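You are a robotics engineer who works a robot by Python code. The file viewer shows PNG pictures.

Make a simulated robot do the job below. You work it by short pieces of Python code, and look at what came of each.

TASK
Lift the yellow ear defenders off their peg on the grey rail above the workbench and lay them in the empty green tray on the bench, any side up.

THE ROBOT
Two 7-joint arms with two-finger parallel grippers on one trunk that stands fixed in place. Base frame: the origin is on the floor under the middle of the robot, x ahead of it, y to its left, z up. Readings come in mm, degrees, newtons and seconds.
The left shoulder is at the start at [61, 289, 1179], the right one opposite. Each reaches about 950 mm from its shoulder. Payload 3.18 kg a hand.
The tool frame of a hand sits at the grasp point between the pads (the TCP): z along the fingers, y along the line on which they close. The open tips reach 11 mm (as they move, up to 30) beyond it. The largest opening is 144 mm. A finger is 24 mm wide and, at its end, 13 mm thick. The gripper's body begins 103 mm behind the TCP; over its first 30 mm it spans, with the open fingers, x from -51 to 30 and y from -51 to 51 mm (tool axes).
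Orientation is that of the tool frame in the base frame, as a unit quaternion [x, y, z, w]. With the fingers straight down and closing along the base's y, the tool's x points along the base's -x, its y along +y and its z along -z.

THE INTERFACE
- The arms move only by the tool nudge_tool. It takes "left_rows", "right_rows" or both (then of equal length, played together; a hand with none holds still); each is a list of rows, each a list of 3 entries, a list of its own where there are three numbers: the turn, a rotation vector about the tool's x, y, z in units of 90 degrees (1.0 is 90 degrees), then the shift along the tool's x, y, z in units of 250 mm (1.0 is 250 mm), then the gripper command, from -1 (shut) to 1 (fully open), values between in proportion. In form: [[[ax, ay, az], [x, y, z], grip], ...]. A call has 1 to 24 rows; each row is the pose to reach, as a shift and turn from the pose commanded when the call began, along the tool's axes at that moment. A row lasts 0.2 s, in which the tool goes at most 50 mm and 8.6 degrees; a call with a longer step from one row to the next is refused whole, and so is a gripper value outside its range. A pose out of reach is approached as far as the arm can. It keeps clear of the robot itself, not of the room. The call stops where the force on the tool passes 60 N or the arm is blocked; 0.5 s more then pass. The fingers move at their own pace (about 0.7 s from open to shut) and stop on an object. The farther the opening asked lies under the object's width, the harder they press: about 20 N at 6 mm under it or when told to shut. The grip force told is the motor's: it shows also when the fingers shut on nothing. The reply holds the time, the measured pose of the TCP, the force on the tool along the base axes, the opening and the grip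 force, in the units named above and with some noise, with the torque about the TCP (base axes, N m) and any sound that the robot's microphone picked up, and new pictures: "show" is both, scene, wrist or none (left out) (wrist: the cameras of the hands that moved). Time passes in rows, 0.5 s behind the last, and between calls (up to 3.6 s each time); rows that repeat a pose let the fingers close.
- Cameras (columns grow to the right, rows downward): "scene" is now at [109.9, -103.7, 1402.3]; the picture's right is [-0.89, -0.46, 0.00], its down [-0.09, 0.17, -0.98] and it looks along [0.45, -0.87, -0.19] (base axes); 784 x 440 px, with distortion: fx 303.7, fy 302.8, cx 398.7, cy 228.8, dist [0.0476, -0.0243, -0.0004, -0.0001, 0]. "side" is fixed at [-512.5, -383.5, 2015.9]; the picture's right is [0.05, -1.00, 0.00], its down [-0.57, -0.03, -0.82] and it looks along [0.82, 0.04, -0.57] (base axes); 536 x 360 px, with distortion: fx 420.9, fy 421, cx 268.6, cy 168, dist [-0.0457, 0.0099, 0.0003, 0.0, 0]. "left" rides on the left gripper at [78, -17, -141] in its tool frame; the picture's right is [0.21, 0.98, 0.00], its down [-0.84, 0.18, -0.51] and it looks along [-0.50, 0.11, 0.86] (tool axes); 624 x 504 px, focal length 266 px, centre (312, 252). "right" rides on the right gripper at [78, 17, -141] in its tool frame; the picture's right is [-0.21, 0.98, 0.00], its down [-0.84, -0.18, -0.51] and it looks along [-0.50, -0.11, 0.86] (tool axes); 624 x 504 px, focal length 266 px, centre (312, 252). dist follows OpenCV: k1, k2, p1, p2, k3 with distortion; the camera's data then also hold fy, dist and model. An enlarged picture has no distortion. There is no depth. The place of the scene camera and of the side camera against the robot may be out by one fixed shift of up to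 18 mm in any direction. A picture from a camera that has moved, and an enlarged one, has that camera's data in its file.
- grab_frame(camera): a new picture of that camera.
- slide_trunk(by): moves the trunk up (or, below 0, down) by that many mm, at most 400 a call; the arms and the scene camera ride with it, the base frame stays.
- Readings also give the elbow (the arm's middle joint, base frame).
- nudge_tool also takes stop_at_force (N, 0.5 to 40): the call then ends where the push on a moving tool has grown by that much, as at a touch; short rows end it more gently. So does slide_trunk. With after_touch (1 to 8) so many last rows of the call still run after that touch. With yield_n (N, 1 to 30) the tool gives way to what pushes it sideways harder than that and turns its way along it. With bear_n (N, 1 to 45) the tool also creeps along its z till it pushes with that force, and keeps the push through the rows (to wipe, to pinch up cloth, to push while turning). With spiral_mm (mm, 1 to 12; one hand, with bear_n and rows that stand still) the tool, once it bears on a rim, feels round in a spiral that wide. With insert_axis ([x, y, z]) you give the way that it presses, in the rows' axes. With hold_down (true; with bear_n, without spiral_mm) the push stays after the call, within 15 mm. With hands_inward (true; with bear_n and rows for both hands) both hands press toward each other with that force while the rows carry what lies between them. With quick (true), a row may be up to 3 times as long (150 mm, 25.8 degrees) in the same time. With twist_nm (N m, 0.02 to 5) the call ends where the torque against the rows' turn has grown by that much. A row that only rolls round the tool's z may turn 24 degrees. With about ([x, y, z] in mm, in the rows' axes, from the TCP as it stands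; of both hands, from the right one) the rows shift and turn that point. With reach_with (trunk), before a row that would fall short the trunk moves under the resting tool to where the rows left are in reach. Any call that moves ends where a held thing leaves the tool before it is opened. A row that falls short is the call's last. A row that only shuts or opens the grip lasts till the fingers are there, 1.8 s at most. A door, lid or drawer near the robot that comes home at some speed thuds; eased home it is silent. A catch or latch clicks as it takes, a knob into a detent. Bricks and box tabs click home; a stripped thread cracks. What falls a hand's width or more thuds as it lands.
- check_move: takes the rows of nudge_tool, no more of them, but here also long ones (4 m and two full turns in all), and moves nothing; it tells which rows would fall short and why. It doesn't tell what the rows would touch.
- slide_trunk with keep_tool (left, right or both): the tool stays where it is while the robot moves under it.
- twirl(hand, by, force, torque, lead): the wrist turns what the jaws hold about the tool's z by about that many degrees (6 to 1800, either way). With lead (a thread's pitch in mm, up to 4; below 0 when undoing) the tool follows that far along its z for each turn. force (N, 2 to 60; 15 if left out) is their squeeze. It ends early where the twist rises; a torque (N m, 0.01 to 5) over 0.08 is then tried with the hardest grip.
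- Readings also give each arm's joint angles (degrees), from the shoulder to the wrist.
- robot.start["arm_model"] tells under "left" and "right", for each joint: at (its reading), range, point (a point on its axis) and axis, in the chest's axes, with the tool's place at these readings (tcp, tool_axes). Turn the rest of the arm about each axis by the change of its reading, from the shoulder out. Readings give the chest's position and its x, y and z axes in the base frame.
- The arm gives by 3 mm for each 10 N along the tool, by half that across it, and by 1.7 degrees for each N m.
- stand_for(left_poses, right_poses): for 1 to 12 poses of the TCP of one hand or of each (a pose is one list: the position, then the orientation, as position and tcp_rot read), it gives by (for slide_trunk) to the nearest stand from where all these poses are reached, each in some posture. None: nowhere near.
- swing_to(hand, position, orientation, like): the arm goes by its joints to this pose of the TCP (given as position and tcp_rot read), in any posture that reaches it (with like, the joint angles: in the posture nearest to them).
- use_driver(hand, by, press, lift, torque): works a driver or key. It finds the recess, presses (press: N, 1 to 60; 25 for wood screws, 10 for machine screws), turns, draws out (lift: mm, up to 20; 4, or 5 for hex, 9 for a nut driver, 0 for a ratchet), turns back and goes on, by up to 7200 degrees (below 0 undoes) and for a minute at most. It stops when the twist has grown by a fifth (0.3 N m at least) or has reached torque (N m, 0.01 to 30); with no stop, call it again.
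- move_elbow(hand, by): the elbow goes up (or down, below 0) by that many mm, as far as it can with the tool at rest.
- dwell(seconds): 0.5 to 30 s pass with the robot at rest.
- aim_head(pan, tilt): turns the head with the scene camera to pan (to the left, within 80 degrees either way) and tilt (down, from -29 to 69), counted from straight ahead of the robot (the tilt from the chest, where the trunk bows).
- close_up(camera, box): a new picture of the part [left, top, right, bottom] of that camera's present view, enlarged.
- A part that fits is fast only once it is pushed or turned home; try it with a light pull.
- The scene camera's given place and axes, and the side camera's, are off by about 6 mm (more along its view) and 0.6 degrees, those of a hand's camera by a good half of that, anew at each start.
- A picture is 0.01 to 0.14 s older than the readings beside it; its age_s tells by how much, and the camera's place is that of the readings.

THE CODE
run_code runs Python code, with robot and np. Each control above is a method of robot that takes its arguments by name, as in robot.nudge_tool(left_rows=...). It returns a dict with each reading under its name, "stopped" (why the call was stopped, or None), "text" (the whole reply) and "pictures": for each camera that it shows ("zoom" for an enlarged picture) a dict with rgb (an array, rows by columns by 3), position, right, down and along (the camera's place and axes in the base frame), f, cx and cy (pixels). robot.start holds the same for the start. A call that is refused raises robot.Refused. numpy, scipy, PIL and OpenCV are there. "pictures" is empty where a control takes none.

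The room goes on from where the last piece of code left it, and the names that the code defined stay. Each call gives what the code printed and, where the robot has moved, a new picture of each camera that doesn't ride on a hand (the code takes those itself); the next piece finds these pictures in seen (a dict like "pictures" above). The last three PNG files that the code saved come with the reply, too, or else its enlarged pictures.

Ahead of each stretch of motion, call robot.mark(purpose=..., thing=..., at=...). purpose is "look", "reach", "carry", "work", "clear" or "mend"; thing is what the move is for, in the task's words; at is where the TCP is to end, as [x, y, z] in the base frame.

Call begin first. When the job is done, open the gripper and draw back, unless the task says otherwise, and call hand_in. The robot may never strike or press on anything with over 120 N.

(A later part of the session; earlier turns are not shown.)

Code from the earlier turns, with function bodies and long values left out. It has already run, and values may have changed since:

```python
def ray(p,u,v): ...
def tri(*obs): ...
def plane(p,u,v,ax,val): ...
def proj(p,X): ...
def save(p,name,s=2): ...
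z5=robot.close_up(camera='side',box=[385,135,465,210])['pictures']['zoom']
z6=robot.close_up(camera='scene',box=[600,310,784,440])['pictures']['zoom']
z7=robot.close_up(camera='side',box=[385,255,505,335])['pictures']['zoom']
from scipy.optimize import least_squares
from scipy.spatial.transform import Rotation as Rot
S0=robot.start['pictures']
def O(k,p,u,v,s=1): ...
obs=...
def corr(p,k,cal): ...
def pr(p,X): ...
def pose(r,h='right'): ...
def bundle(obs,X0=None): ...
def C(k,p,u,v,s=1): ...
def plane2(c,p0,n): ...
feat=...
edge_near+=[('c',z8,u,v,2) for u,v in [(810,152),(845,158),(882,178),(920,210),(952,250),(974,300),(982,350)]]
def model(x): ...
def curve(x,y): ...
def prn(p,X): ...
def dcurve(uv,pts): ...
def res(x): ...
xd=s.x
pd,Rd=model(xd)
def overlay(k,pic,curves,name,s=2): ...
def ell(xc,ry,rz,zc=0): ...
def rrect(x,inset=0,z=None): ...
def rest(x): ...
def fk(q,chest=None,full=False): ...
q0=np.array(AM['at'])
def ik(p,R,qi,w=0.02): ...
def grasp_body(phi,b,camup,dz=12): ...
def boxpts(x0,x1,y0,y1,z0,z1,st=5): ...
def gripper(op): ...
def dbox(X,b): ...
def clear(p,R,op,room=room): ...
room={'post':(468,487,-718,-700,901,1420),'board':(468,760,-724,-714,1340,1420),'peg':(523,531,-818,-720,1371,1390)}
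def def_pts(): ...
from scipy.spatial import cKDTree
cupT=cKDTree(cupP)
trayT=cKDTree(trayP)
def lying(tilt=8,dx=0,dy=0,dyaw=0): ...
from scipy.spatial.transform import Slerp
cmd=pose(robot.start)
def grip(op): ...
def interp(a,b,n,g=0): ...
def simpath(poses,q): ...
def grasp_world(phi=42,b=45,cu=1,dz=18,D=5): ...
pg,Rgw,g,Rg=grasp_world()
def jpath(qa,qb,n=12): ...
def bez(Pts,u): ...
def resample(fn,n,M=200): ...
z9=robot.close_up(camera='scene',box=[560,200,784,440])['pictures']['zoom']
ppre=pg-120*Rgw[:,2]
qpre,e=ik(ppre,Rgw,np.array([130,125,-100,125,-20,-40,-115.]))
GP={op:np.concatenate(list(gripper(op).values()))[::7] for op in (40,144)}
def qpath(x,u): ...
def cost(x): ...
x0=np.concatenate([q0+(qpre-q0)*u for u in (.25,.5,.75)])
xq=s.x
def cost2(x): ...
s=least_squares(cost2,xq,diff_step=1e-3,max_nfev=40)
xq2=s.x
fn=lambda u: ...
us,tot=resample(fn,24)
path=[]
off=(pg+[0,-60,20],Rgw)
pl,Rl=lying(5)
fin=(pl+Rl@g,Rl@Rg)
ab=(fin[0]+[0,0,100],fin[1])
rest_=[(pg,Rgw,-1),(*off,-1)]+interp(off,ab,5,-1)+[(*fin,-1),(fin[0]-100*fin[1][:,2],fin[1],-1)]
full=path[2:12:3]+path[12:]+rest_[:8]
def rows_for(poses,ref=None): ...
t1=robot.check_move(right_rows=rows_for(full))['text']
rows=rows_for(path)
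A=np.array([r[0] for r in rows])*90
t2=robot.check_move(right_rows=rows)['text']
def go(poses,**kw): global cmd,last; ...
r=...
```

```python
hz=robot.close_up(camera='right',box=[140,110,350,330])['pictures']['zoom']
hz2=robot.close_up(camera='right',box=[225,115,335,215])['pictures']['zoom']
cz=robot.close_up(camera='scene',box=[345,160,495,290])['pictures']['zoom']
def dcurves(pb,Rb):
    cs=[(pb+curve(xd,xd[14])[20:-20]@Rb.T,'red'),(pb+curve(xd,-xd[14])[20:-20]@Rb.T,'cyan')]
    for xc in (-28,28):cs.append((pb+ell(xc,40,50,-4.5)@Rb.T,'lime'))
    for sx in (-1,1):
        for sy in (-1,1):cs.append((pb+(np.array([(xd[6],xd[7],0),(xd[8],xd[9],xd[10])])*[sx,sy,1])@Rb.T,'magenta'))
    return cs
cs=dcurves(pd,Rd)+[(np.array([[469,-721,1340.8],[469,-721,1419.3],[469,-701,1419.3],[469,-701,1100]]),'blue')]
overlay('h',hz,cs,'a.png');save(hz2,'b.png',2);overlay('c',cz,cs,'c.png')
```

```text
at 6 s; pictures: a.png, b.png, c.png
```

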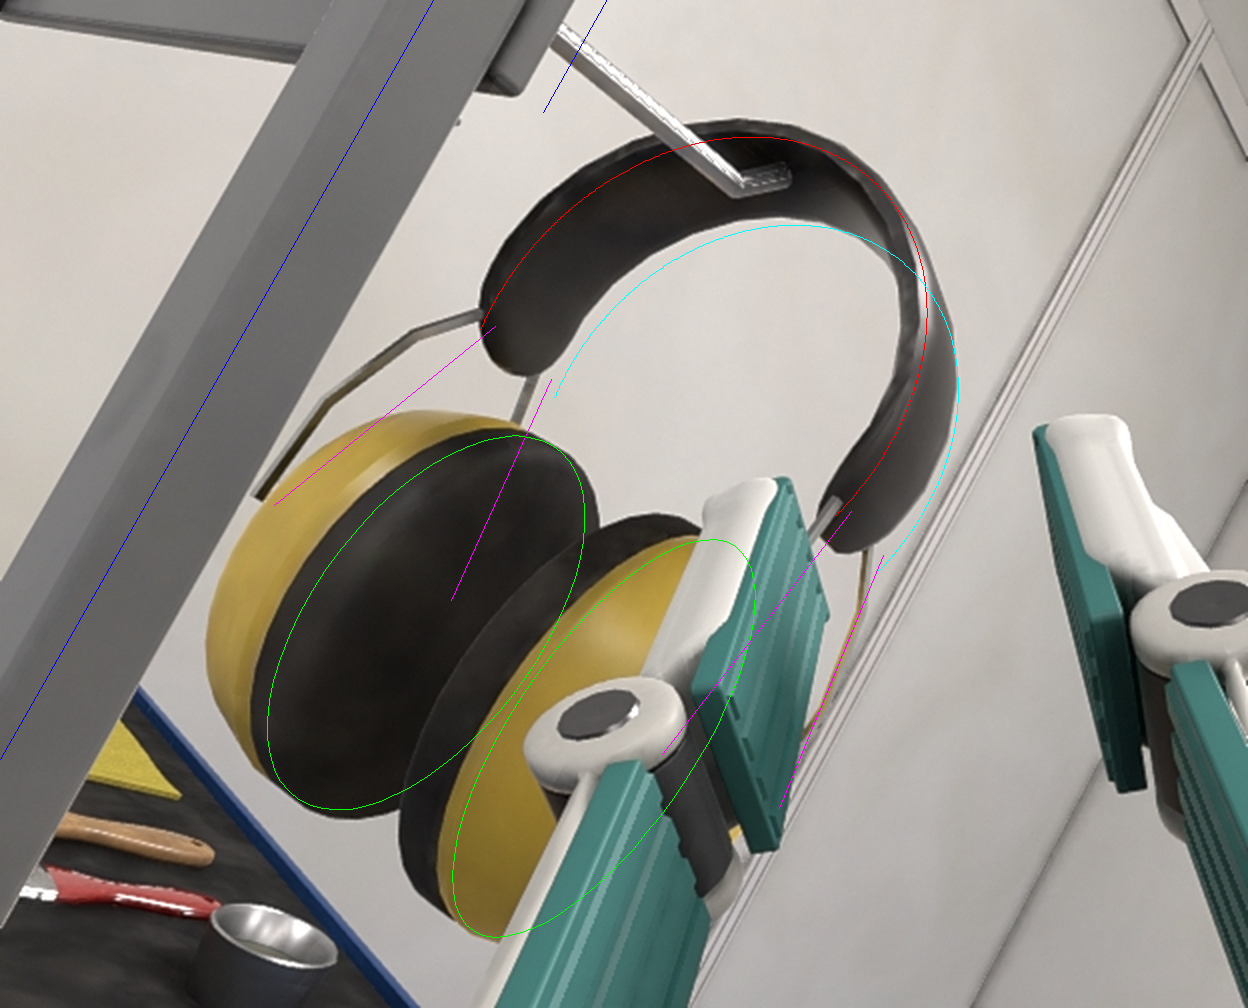

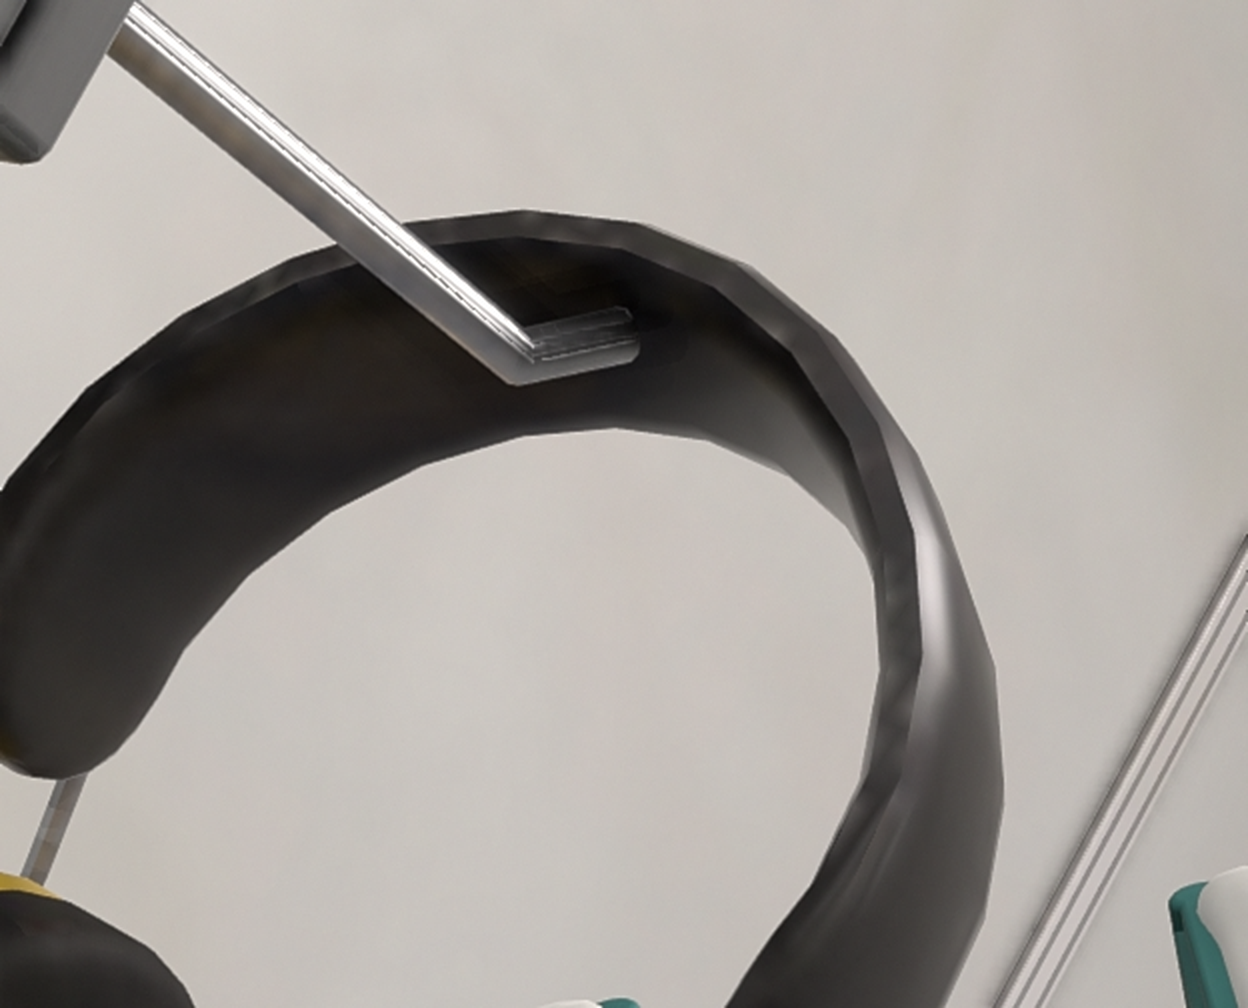

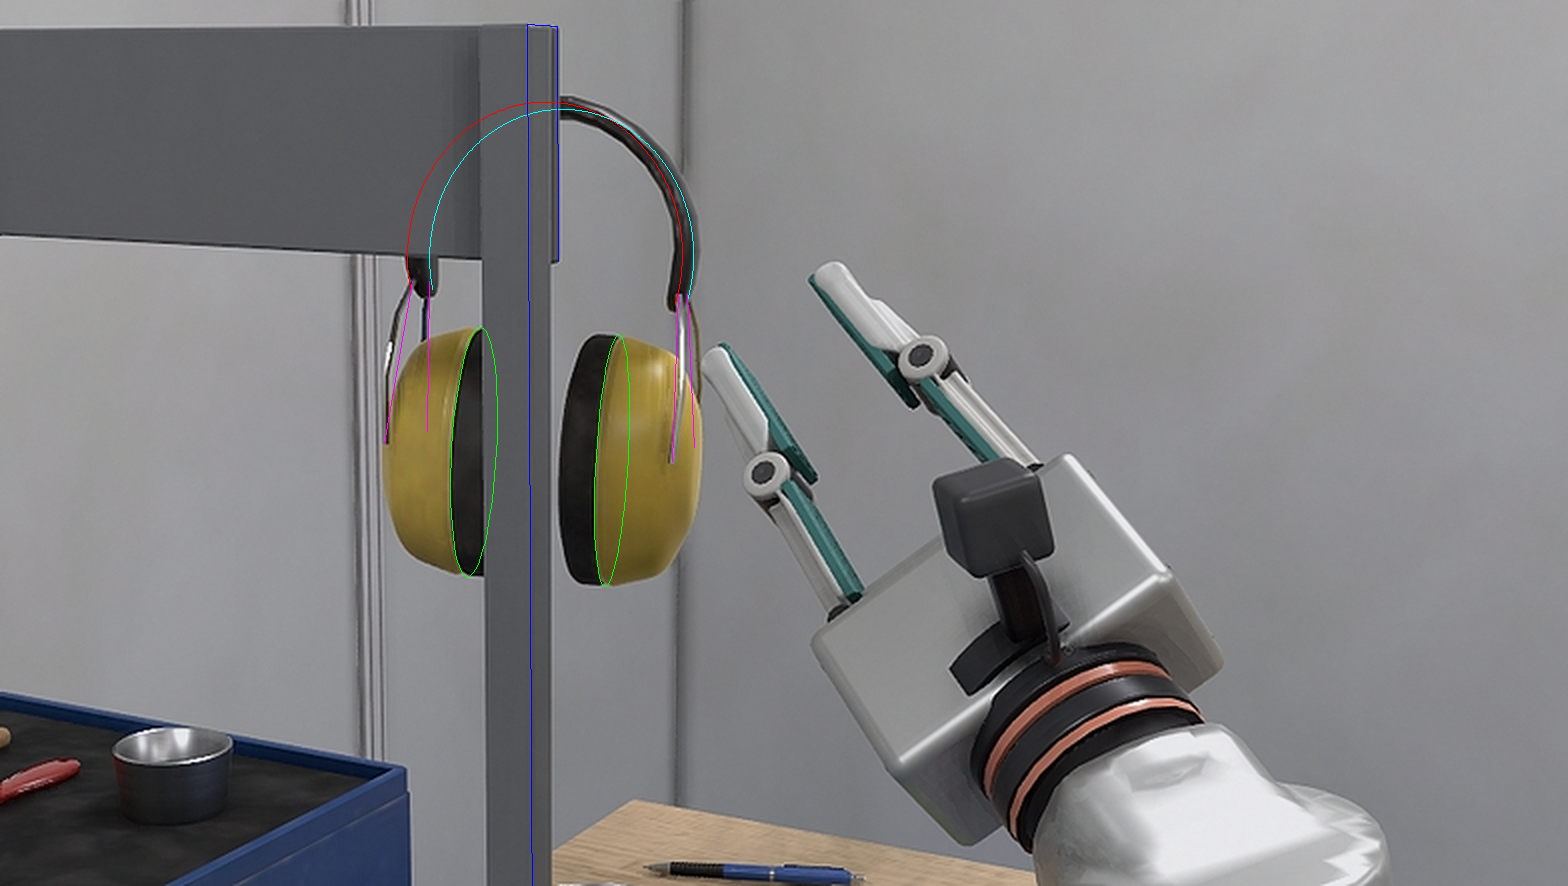

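```python
hf=robot.grab_frame(camera='right')['pictures']['right']
def tcp_from_cam(p):
    B=np.array([p['right'],p['down'],p['along']]).T
    p0,R0=pose(robot.start);h0=S0['right'];B0=np.array([h0['right'],h0['down'],h0['along']]).T
    Bt=R0.T@B0;R=Rot.from_matrix(B@Bt.T).as_matrix();return p['position']-R@np.array([78,17,-141.]),R
for p_ in (r['pictures']['right'],hz,hz2,hf):print(tcp_from_cam(p_)[0],p_['position'],p_['along'])
T1=tcp_from_cam(hz)
obs['board_lo']+= [O('h',hz,517,95,2)]
obs['fpivot']+=[O('h',hz,260,497,2)];obs['fend']+=[O('h',hz,481,315,2)];obs['nend']+=[O('h',hz,837,499,2)]
obs['cone']+=[O('h',hf,140,816,2)];obs['board_hi']+=[O('h',hf,553,57,2)]
obs['pegbend']=[O('h',hz,740,187,2),O('s',z5,602,137,2)]
obs['k2+']=[O('h',hf,748,484,2),O('c',cz,923,356,2)];obs['k2-']=[O('h',hz,598,714,2),O('c',cz,764,471,2)]
def bundle(obs):
    names=[n for n in obs if not n.startswith('kn_') and not n.startswith('k2')]
    x0=np.concatenate([np.zeros(21),[13,85,-50,32,-33]]+[tri(*[x[1:] for x in obs[n]])[0] for n in names])
    def unpack(x):
        cal={'w':x[:3],'c':x[3:9],'s':x[9:15],'h':x[15:21]};kn=x[21:24];k2=np.array([x[21],x[24],x[25]])
        P={n:x[26+3*i:29+3*i] for i,n in enumerate(names)}
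        for h,hn in (('r','right'),('l','left')):
            p,R=pose(robot.start,hn)
            P['kn_%s+'%h]=p+R@kn;P['kn_%s-'%h]=p+R@(kn*[1,-1,1])
        P['k2+']=T1[0]+T1[1]@k2;P['k2-']=T1[0]+T1[1]@(k2*[1,-1,1])
        return cal,P,x[21:26]
    def res(x):
        cal,P,kn=unpack(x);r=[cal['w']/8,cal['c']/[3,3,5,.35,.35,.35],cal['s']/[3,3,5,.35,.35,.35],cal['h']/[2,2,3,.2,.2,.2],[(kn[0]-13)/1.5]]
        for n,ol in obs.items():
            for k,p,u,v in ol:
                q=corr(p,k,cal);d=np.linalg.norm(P[n]-q['position'])
                sig=max(0.8,q['f']/d*(1.0 if n.startswith('kn') else 0.5))
                r.append((pr(q,P[n])-[u,v])/sig)
        r.append((P['post_top']-P['post_foot'])[:2]/0.7)
        r.append([(P['post_foot'][2]-P['blk_bot'][2])/0.7,(P['post_foot'][2]-P['fpost_foot'][2])/0.7,(P['hole'][2]-P['blk_top'][2])/.7])
        return np.concatenate(r)
    s=least_squares(res,x0,loss='soft_l1',x_scale='jac')
    cal,P,kn=unpack(s.x);return cal,P,kn,s
cal,P,kn,s=bundle(obs);print(cal,kn,s.cost,np.abs(s.fun).max())
for n in P:print(n,P[n].round(1))
feat+=[(1,1,'p','h',hz,260,497,2),(1,1,'e','h',hz,481,315,2),(-1,1,'e','h',hz,837,499,2)]
edge_near+=[('h',hz2,u,v,2) for u,v in [(190,318),(300,265),(420,232),(520,224),(630,237),(735,275),(808,338),(866,425),(898,540),(900,660),(885,770)]]
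s=least_squares(res,xd);xd=s.x;print(xd,np.abs(s.fun).max());pd,Rd=model(xd)
s=least_squares(rest,[405,-880,8,73,100,939]);xt=[*s.x[:5],10,s.x[5]];print(np.array(xt))
print('pegtip',plane(*C('h',hz,789,176,2),0,P['pegbend'][0]))
overlay('h',hz,dcurves(pd,Rd),'a.png')
```

```text
[ 392.45 -760.68 1301.3 ] [ 292.4 -633.6 1291.6] [ 0.61 -0.79  0.05]
[ 392.45 -760.68 1301.3 ] [ 292.4 -633.6 1291.6] [ 0.61 -0.79  0.05]
[ 392.45 -760.68 1301.3 ] [ 292.4 -633.6 1291.6] [ 0.61 -0.79  0.05]
[ 392.45 -760.68 1301.3 ] [ 292.4 -633.6 1291.6] [ 0.61 -0.79  0.05]
{'w': array([ 9.87,  0.5 , -2.13]), 'c': array([-1.04, -2.15,  2.57,  0.28, -0.15, -0.35]), 's': array([-0.68,  2.24,  1.95, -0.14,  0.27, -0.14]), 'h': array([ 0.23,  2.39,  3.81, -0.01, -0.01, -0.12])} [ 11.86  86.28 -50.82  32.29 -31.99] 15.121085167190344 1.687880507059134
hole [ 657.8 -862.5  940.7]
cone [ 657.6 -812.2  978.9]
blk_top [ 584.1 -788.4  940.4]
blk_bot [ 584.1 -788.8  901.6]
post_foot [ 470.2 -699.5  901.6]
fpost_foot [ 738.5 -699.2  901.8]
blk_top2 [ 584.8 -887.7  939.2]
post_top [ 470.4 -699.3 1418.4]
npivot [ 464.5 -795.6 1258.8]
fpivot [ 570.  -759.9 1262.7]
nend [ 473.3 -818.6 1319.9]
fend [ 572.4 -784.8 1323.2]
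board_lo [ 470.7 -720.1 1340.2]
board_hi [ 470.2 -718.6 1418.4]
pen [  692.7 -1222.6   903.6]
pegbend [ 529.1 -800.  1374.7]
kn_r+ [ 428.3 -104.5 1363.1]
kn_r- [ 428.  -277.1 1363.1]
kn_l+ [ 437.6  375.5 1398.3]
kn_l- [ 437.6  202.9 1398.3]
k2+ [ 349.1 -746.9 1312.9]
k2- [ 394.2 -723.  1273.3]
[ 527.88 -808.6  1257.76   18.63    5.36   -1.65   55.93   32.81   52.8    13.28   62.53   54.01   58.49   75.14   17.23] 1.5149777420803634
[ 405.53 -879.06    8.36   72.66  102.82   10.    940.01]
pegtip [ 529.1 -810.3 1384.9]
at 6 s; pictures: a.png
```

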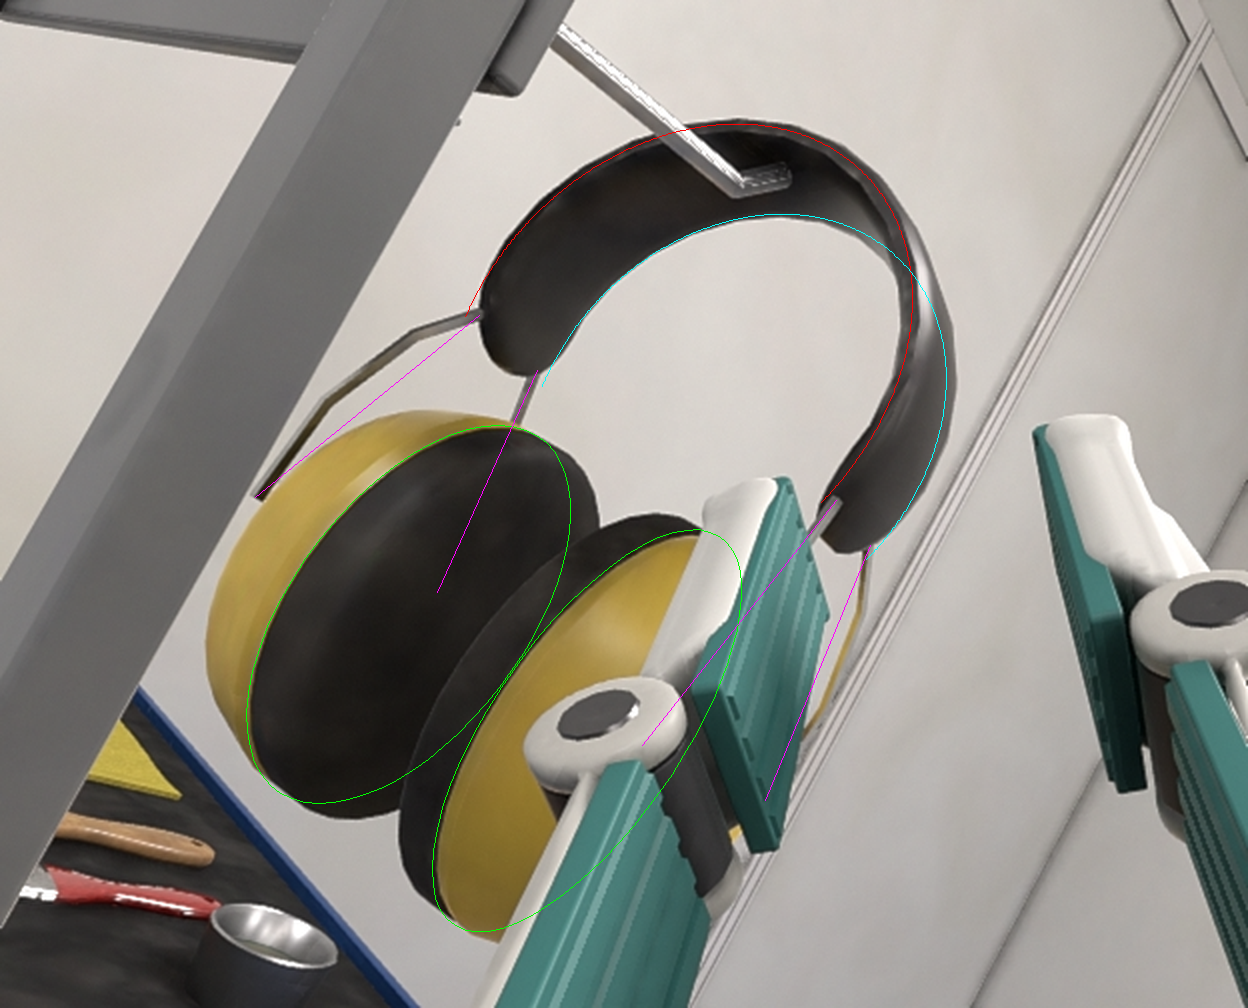

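```python
room={'post':(469,488,-716,-698,901,1419),'board':(469,760,-721,-713,1339,1419)}
pegP=np.concatenate([np.linspace([529,-720,1374.7],[529,-800,1374.7],60),np.linspace([529,-800,1374.7],[529,-811,1385.5],12)]);pegT=cKDTree(pegP)
tb=np.radians(np.linspace(-15,195,160))
bandP=np.concatenate([np.stack([(xd[11]+dr)*np.cos(tb),np.full_like(tb,y),xd[13]+(xd[12]+dr)*np.sin(tb)],1) for y in np.linspace(-17.5,17.5,15) for dr in np.array([-1,1])*(4-1.8*(abs(y)/17.5)**2)])
bandT=cKDTree(bandP)
def grasp2(phi,b,dz,st,sn,D):
    g,Rg=grasp_body(phi,b,1,dz);t=np.cos(np.radians(b))*Rg[:,0]+np.sin(np.radians(b))*Rg[:,2];n=Rg[:,1]
    g=g+st*t+sn*n;G=pd+Rd@(g+dz*Rg[:,2]);R=Rot.from_euler('z',D,degrees=True).as_matrix()@Rd@Rg
    return G-dz*R[:,2],R,g,Rg
for phi,b,dz,st,sn,D,op in ((37,42,12,5,-3,4,34),(37,45,12,5,-3,4,34),(35,42,12,5,-3,6,34),(39,42,12,4,-3,5,34)):
    p,R,g,Rg=grasp2(phi,b,dz,st,sn,D);gp=gripper(op);out=[]
    for back in (0,15,30,50,80):
        X={n:p-back*R[:,2]+v@R.T for n,v in gp.items()};F=X['fing'];Fb=(F-pd)@Rd;inner=gp['fing'][:,1]<0
        al=np.concatenate(list(X.values()))
        out.append(dict(bi=round(bandT.query(Fb[inner])[0].min()),bo=round(bandT.query(Fb[~inner])[0].min()),cup=round(cupT.query((al-pd)@Rd)[0].min()),peg=round(pegT.query(F)[0].min()-3),post=round(min(dbox(al,room['post']),dbox(al,room['board'])))))
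    print(phi,b,D,p.round(1),R[:,1]);[print('   ',o) for o in out]
    for tilt in (4,6):
        pl,Rl=lying(tilt);pp=pl+Rl@g;RR=Rl@Rg
        for op2 in (14,22):
            F=pp+gripper(op2)['fing']@RR.T;print('   tray',tilt,op2,round(trayT.query(F)[0].min()),round(F[:,2].min()),'band low',round((bandP@Rl.T+pl)[:,2].min()))
```

```text
37 42 4 [ 484.6 -824.5 1363. ] [-0.75 -0.37  0.54]
    {'bi': 7, 'bo': 10, 'cup': 14, 'peg': 16, 'post': 11}
    {'bi': 7, 'bo': 10, 'cup': 15, 'peg': 18, 'post': 18}
    {'bi': 7, 'bo': 11, 'cup': 16, 'peg': 25, 'post': 27}
    {'bi': 7, 'bo': 16, 'cup': 16, 'peg': 41, 'post': 29}
    {'bi': 20, 'bo': 32, 'cup': 20, 'peg': 65, 'post': 29}
   tray 4 14 4 913 band low 917
   tray 4 22 3 913 band low 917
   tray 6 14 4 909 band low 912
   tray 6 22 3 909 band low 912
37 45 4 [ 484.5 -825.  1362.6] [-0.75 -0.37  0.54]
    {'bi': 7, 'bo': 10, 'cup': 12, 'peg': 15, 'post': 15}
    {'bi': 5, 'bo': 10, 'cup': 13, 'peg': 18, 'post': 20}
    {'bi': 5, 'bo': 11, 'cup': 13, 'peg': 26, 'post': 29}
    {'bi': 5, 'bo': 16, 'cup': 13, 'peg': 43, 'post': 33}
    {'bi': 17, 'bo': 32, 'cup': 17, 'peg': 68, 'post': 33}
   tray 4 14 4 914 band low 917
   tray 4 22 3 913 band low 917
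   tray 6 14 4 909 band low 912
   tray 6 22 2 909 band low 912
35 42 6 [ 483.4 -824.9 1361.4] [-0.76 -0.4   0.52]
    {'bi': 7, 'bo': 10, 'cup': 13, 'peg': 16, 'post': 13}
    {'bi': 6, 'bo': 10, 'cup': 14, 'peg': 19, 'post': 20}
    {'bi': 6, 'bo': 11, 'cup': 14, 'peg': 27, 'post': 30}
    {'bi': 6, 'bo': 16, 'cup': 14, 'peg': 43, 'post': 31}
    {'bi': 19, 'bo': 33, 'cup': 19, 'peg': 67, 'post': 30}
   tray 4 14 6 914 band low 917
   tray 4 22 3 913 band low 917
   tray 6 14 4 909 band low 912
   tray 6 22 1 909 band low 912
39 42 5 [ 484.9 -824.6 1363.8] [-0.73 -0.38  0.57]
    {'bi': 6, 'bo': 10, 'cup': 14, 'peg': 16, 'post': 15}
    {'bi': 6, 'bo': 10, 'cup': 15, 'peg': 18, 'post': 22}
    {'bi': 6, 'bo': 11, 'cup': 16, 'peg': 26, 'post': 32}
    {'bi': 6, 'bo': 16, 'cup': 16, 'peg': 42, 'post': 33}
    {'bi': 19, 'bo': 33, 'cup': 19, 'peg': 66, 'post': 32}
   tray 4 14 4 913 band low 917
   tray 4 22 1 913 band low 917
   tray 6 14 4 909 band low 912
   tray 6 22 2 909 band low 912
at 6 s; pictures: none, as the robot has not moved
```

```python
for phi,b,dz,st,sn,D,op in ((41,43,12,4,-4,8,36),(40,42,12,4,-4,9,36),(39,43,13,4,-4,9,36)):
    p,R,g,Rg=grasp2(phi,b,dz,st,sn,D);gp=gripper(op);out=[]
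    for back in (0,15,30,50,80):
        X={n:p-back*R[:,2]+v@R.T for n,v in gp.items()};F=X['fing'];Fb=(F-pd)@Rd;inner=gp['fing'][:,1]<0
        al=np.concatenate(list(X.values()))
        out.append(dict(bi=round(bandT.query(Fb[inner])[0].min()),bo=round(bandT.query(Fb[~inner])[0].min()),cup=round(cupT.query((al-pd)@Rd)[0].min()),peg=round(pegT.query(F)[0].min()-3),post=round(min(dbox(al,room['post']),dbox(al,room['board'])))))
    print(phi,b,D,p.round(1),R[:,1],'band in tool',( (bandP@Rd.T+pd-p)@R)[:0].shape);[print('   ',o) for o in out]
    Bt=(bandP@Rd.T+pd-p)@R;m=(abs(Bt[:,0])<12)&(Bt[:,2]<30)&(Bt[:,2]>-25)&(abs(Bt[:,1])<25);print('   band y range between pads',Bt[m,1].min(),Bt[m,1].max())
    for tilt,dx in ((5,0),(5,4)):
        pl,Rl=lying(tilt,dx);pp=pl+Rl@g;RR=Rl@Rg
        for op2 in (14,22):
            Ft=gripper(op2)['fing'];F=pp+Ft@RR.T;d=trayT.query(F)[0];print('   tray',tilt,dx,op2,round(d.min()),Ft[d.argmin()],round(F[:,2].min()))
```

```text
41 43 8 [ 486.2 -824.7 1364.7] [-0.69 -0.41  0.6 ] band in tool (0, 3)
    {'bi': 6, 'bo': 10, 'cup': 13, 'peg': 14, 'post': 22}
    {'bi': 5, 'bo': 10, 'cup': 13, 'peg': 17, 'post': 29}
    {'bi': 5, 'bo': 11, 'cup': 15, 'peg': 26, 'post': 38}
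    {'bi': 5, 'bo': 17, 'cup': 15, 'peg': 43, 'post': 39}
    {'bi': 17, 'bo': 33, 'cup': 18, 'peg': 68, 'post': 39}
   band y range between pads -9.670813882270117 8.40222760685851
   tray 5 0 14 3 [12. 21. 30.] 911
   tray 5 0 22 2 [12.   25.   26.94] 911
   tray 5 4 14 3 [12. 21. 30.] 911
   tray 5 4 22 2 [12.   25.   26.94] 911
40 42 9 [ 485.7 -824.8 1364. ] [-0.69 -0.42  0.59] band in tool (0, 3)
    {'bi': 6, 'bo': 10, 'cup': 13, 'peg': 14, 'post': 22}
    {'bi': 5, 'bo': 9, 'cup': 14, 'peg': 17, 'post': 30}
    {'bi': 5, 'bo': 11, 'cup': 15, 'peg': 26, 'post': 38}
    {'bi': 5, 'bo': 17, 'cup': 15, 'peg': 43, 'post': 38}
    {'bi': 18, 'bo': 34, 'cup': 18, 'peg': 69, 'post': 38}
   band y range between pads -10.17887732276003 8.52939020792038
   tray 5 0 14 4 [12. 21. 30.] 911
   tray 5 0 22 2 [12.   25.   26.94] 911
   tray 5 4 14 4 [12. 21. 30.] 911
   tray 5 4 22 2 [12. 25. 30.] 911
39 43 9 [ 484.4 -824.5 1362.6] [-0.7  -0.43  0.57] band in tool (0, 3)
    {'bi': 6, 'bo': 9, 'cup': 12, 'peg': 14, 'post': 23}
    {'bi': 5, 'bo': 10, 'cup': 13, 'peg': 18, 'post': 30}
    {'bi': 5, 'bo': 11, 'cup': 14, 'peg': 28, 'post': 38}
    {'bi': 5, 'bo': 18, 'cup': 14, 'peg': 45, 'post': 38}
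    {'bi': 18, 'bo': 34, 'cup': 17, 'peg': 71, 'post': 39}
   band y range between pads -10.362238464437898 8.545619227332901
   tray 5 0 14 5 [12. 21. 30.] 912
   tray 5 0 22 2 [12. 25. 30.] 912
   tray 5 4 14 4 [12. 21. 30.] 912
   tray 5 4 22 3 [12. 25. 30.] 912
at 6 s; pictures: none, as the robot has not moved
```

```python
pg,Rgw,g,Rg=grasp2(38,43,13,2,-3.5,10)
print(pg,clear(pg,Rgw,36))
comp=np.array([-0.3,-1.2,1.3])
a=cmd;z=Rgw[:,2];sl=Slerp([0,1],Rot.from_matrix([a[1],Rgw]))
d0=(pg-a[0])@z;lat=a[0]-(pg+comp-d0*z);print(d0,lat)
path=[]
for back,w in ((108,.3),(90,.7),(68,1),(47,1),(29,1),(15,1),(5,1),(0,1)):
    p=pg+comp-back*z+lat*(1-w);R=sl(w).as_matrix();path.append((p,R,grip(36)))
    al=p+np.concatenate(list(gripper(36).values()))@R.T;Fb=(al-pd)@Rd
    print(back,'band',round(bandT.query(Fb)[0].min()),'cup',round(cupT.query(Fb)[0].min()),'post',round(min(dbox(al,room['post']),dbox(al,room['board']))))
t=robot.check_move(right_rows=rows_for(path))['text'];print(t)
if t.startswith('every'):
    robot.mark(purpose='reach',thing='yellow ear defenders',at=pg.round(0).tolist())
    r=go(path,show='wrist')
    hz3=robot.close_up(camera='right',box=[110,60,430,360])['pictures']['zoom']
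    cz3=robot.close_up(camera='scene',box=[345,155,465,265])['pictures']['zoom']
    sz3=robot.close_up(camera='side',box=[375,125,475,225])['pictures']['zoom']
    overlay('h',hz3,dcurves(pd,Rd),'a.png');save(cz3,'b.png',1.5);save(sz3,'c.png',2)
```

```text
[ 482.37 -825.1  1360.44] {'body-post': 25, 'body-board': 45, 'fing-post': 39, 'fing-peg': 2}
123.5893392513104 [-2.28  1.5   2.72]
108 band 44 cup 28 post 51
90 band 27 cup 18 post 45
68 band 9 cup 13 post 41
47 band 3 cup 12 post 42
29 band 2 cup 12 post 42
15 band 2 cup 11 post 34
5 band 2 cup 10 post 28
0 band 3 cup 10 post 26
every row is in reach
stopped: None
t: 7.7
right_position: [483.3, -825.4, 1361.2]
right_tcp_rot: [0.504, 0.021, 0.684, 0.527]
right_contact_force: [-0.1, -0.8, 0.5]
right_ft_torque: [-0.02, 0.01, 0.01]
right_opening: 35.7
right_grasp_force: 0.0
right_joint angles: [134.5, 109.5, -109.4, 103.9, -20.3, -32.3, -115.1]
right_elbow: [-5.2, -642.5, 1112.4]
right joints allow a turn about the tool's z of: [330.0, -160.0]
trunk travel left (down, up): [-260.0, 109.0]
chest position: [40.8, 0.3, 1182.9]
chest axes: [[0.9988, 0.0, -0.0485], [0.0, 1.0, 0.0], [0.0485, 0.0, 0.9988]]
head pan, tilt: [-62.9, 11.1]
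err [ 1.23  0.9  -0.54] [0.09 0.14 0.02]
at 8 s; pictures: scene, side, a.png, b.png, c.png
```

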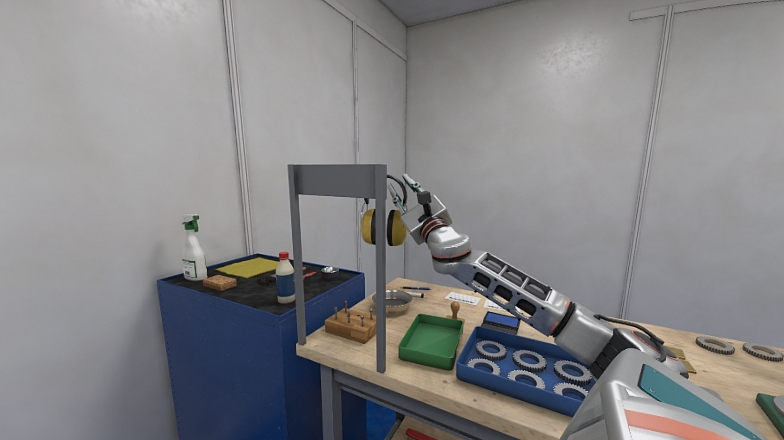

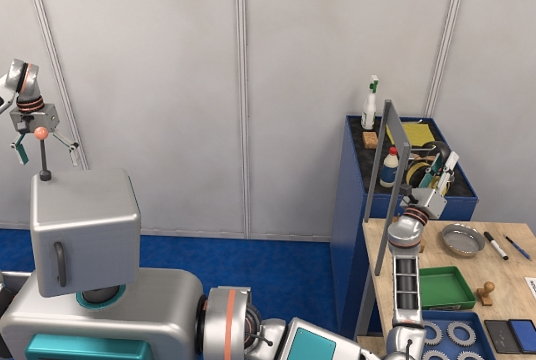

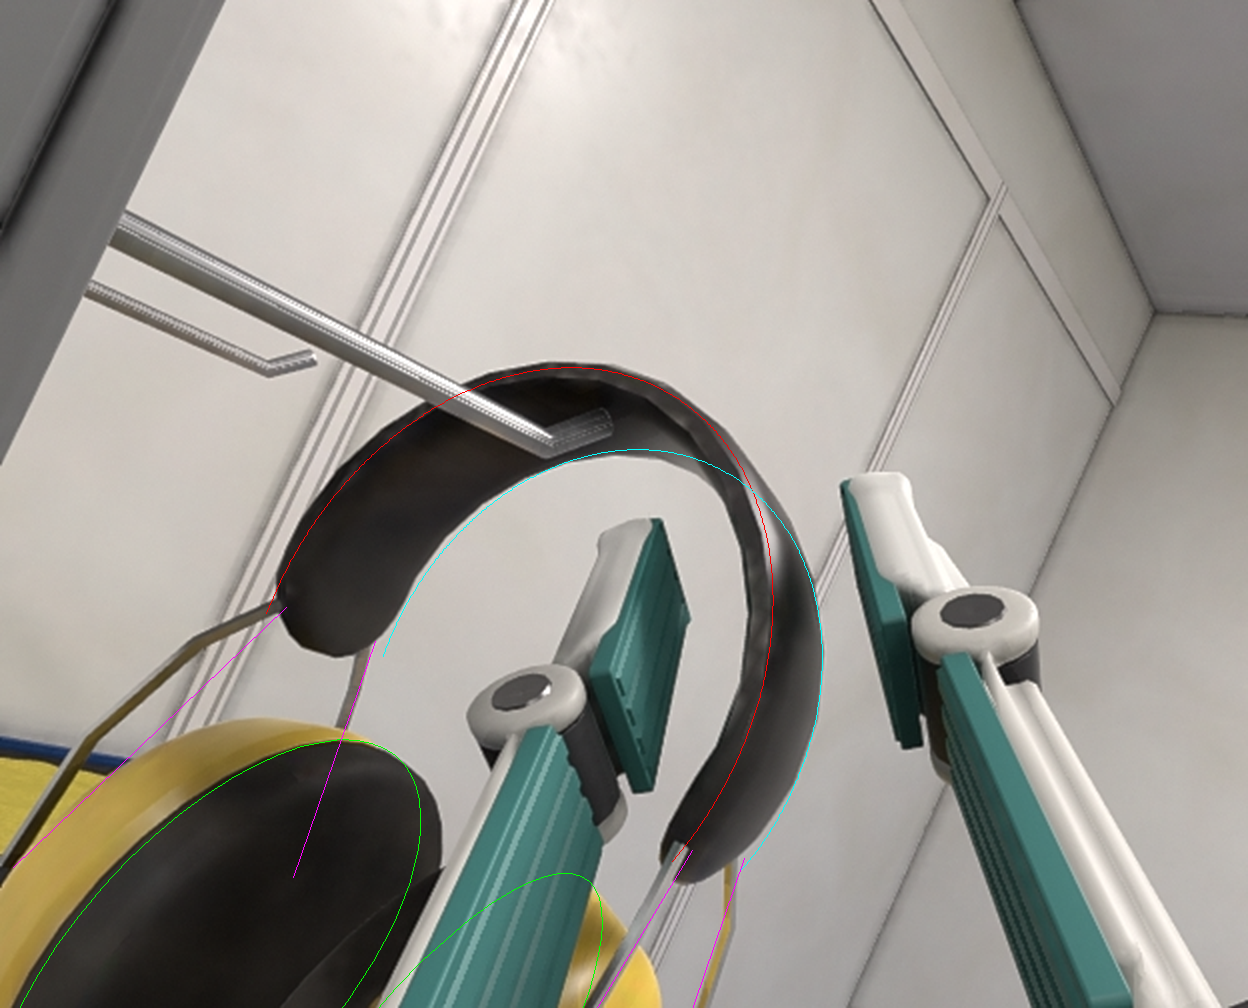

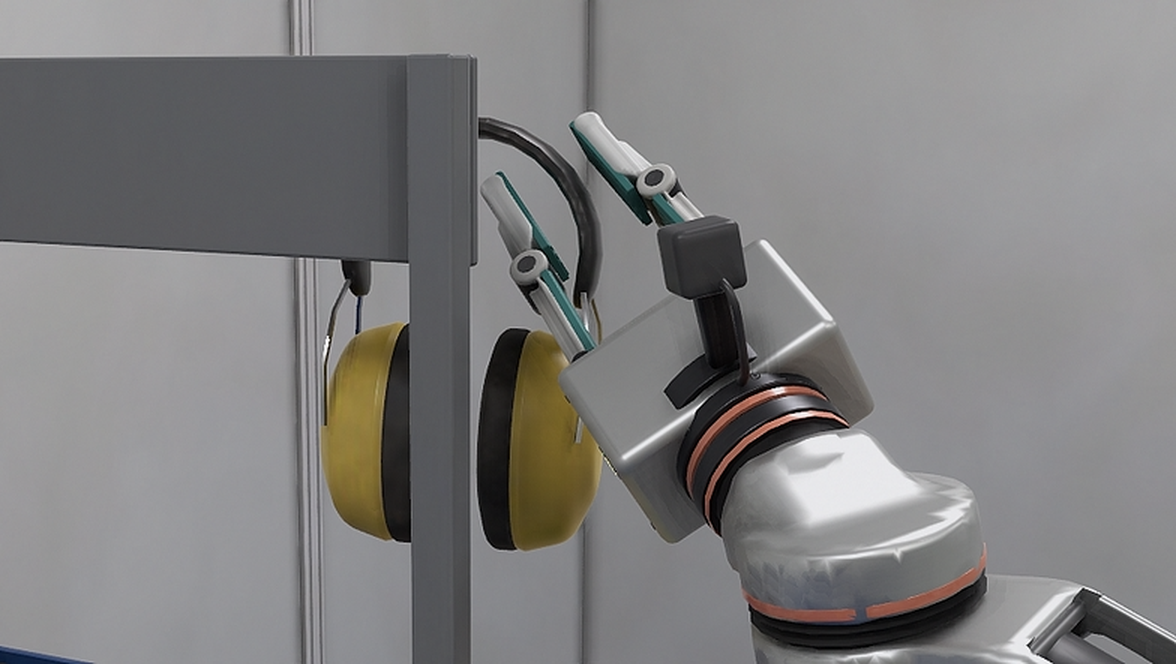

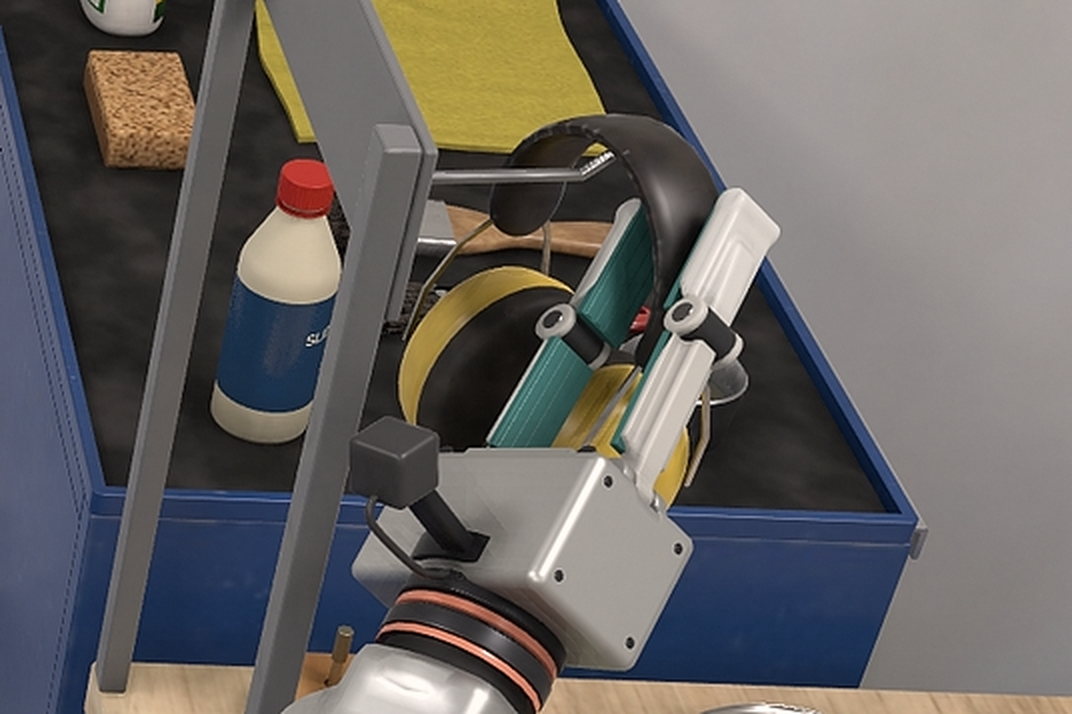

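```python
robot.mark(purpose='reach',thing='yellow ear defenders',at=pg.round(0).tolist())
r=go([(*cmd,grip(24)),(*cmd,-1),(*cmd,-1)],show='wrist')
hz4=robot.close_up(camera='right',box=[60,120,400,440])['pictures']['zoom']
cz4=robot.close_up(camera='scene',box=[345,155,465,265])['pictures']['zoom']
sz4=robot.close_up(camera='side',box=[375,125,475,225])['pictures']['zoom']
overlay('h',hz4,dcurves(pd,Rd),'a.png');overlay('c',cz4,dcurves(pd,Rd),'b.png');overlay('s',sz4,dcurves(pd,Rd),'c.png')
```

```text
stopped: None
t: 8.9
right_position: [483.7, -825.9, 1361.5]
right_tcp_rot: [0.504, 0.02, 0.683, 0.528]
right_contact_force: [1.8, -0.3, 0.6]
right_mean force: [0.85, -0.45, 0.25]
right_ft_torque: [0.01, 0.0, -0.05]
right_opening: 14.8
right_grasp_force: 19.1
right_joint angles: [134.3, 109.4, -109.1, 103.9, -20.0, -32.3, -115.3]
right_elbow: [-2.0, -642.1, 1110.2]
right joints allow a turn about the tool's z of: [330.0, -160.0]
trunk travel left (down, up): [-260.0, 109.0]
chest position: [41.0, 0.3, 1182.9]
chest axes: [[0.9988, 0.0, -0.0486], [0.0, 1.0, 0.0], [0.0486, 0.0, 0.9988]]
head pan, tilt: [-62.9, 11.1]
err [ 1.63  0.4  -0.24] [ 0.11  0.13 -0.17]
at 9 s; pictures: scene, side, a.png, b.png, c.png
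```

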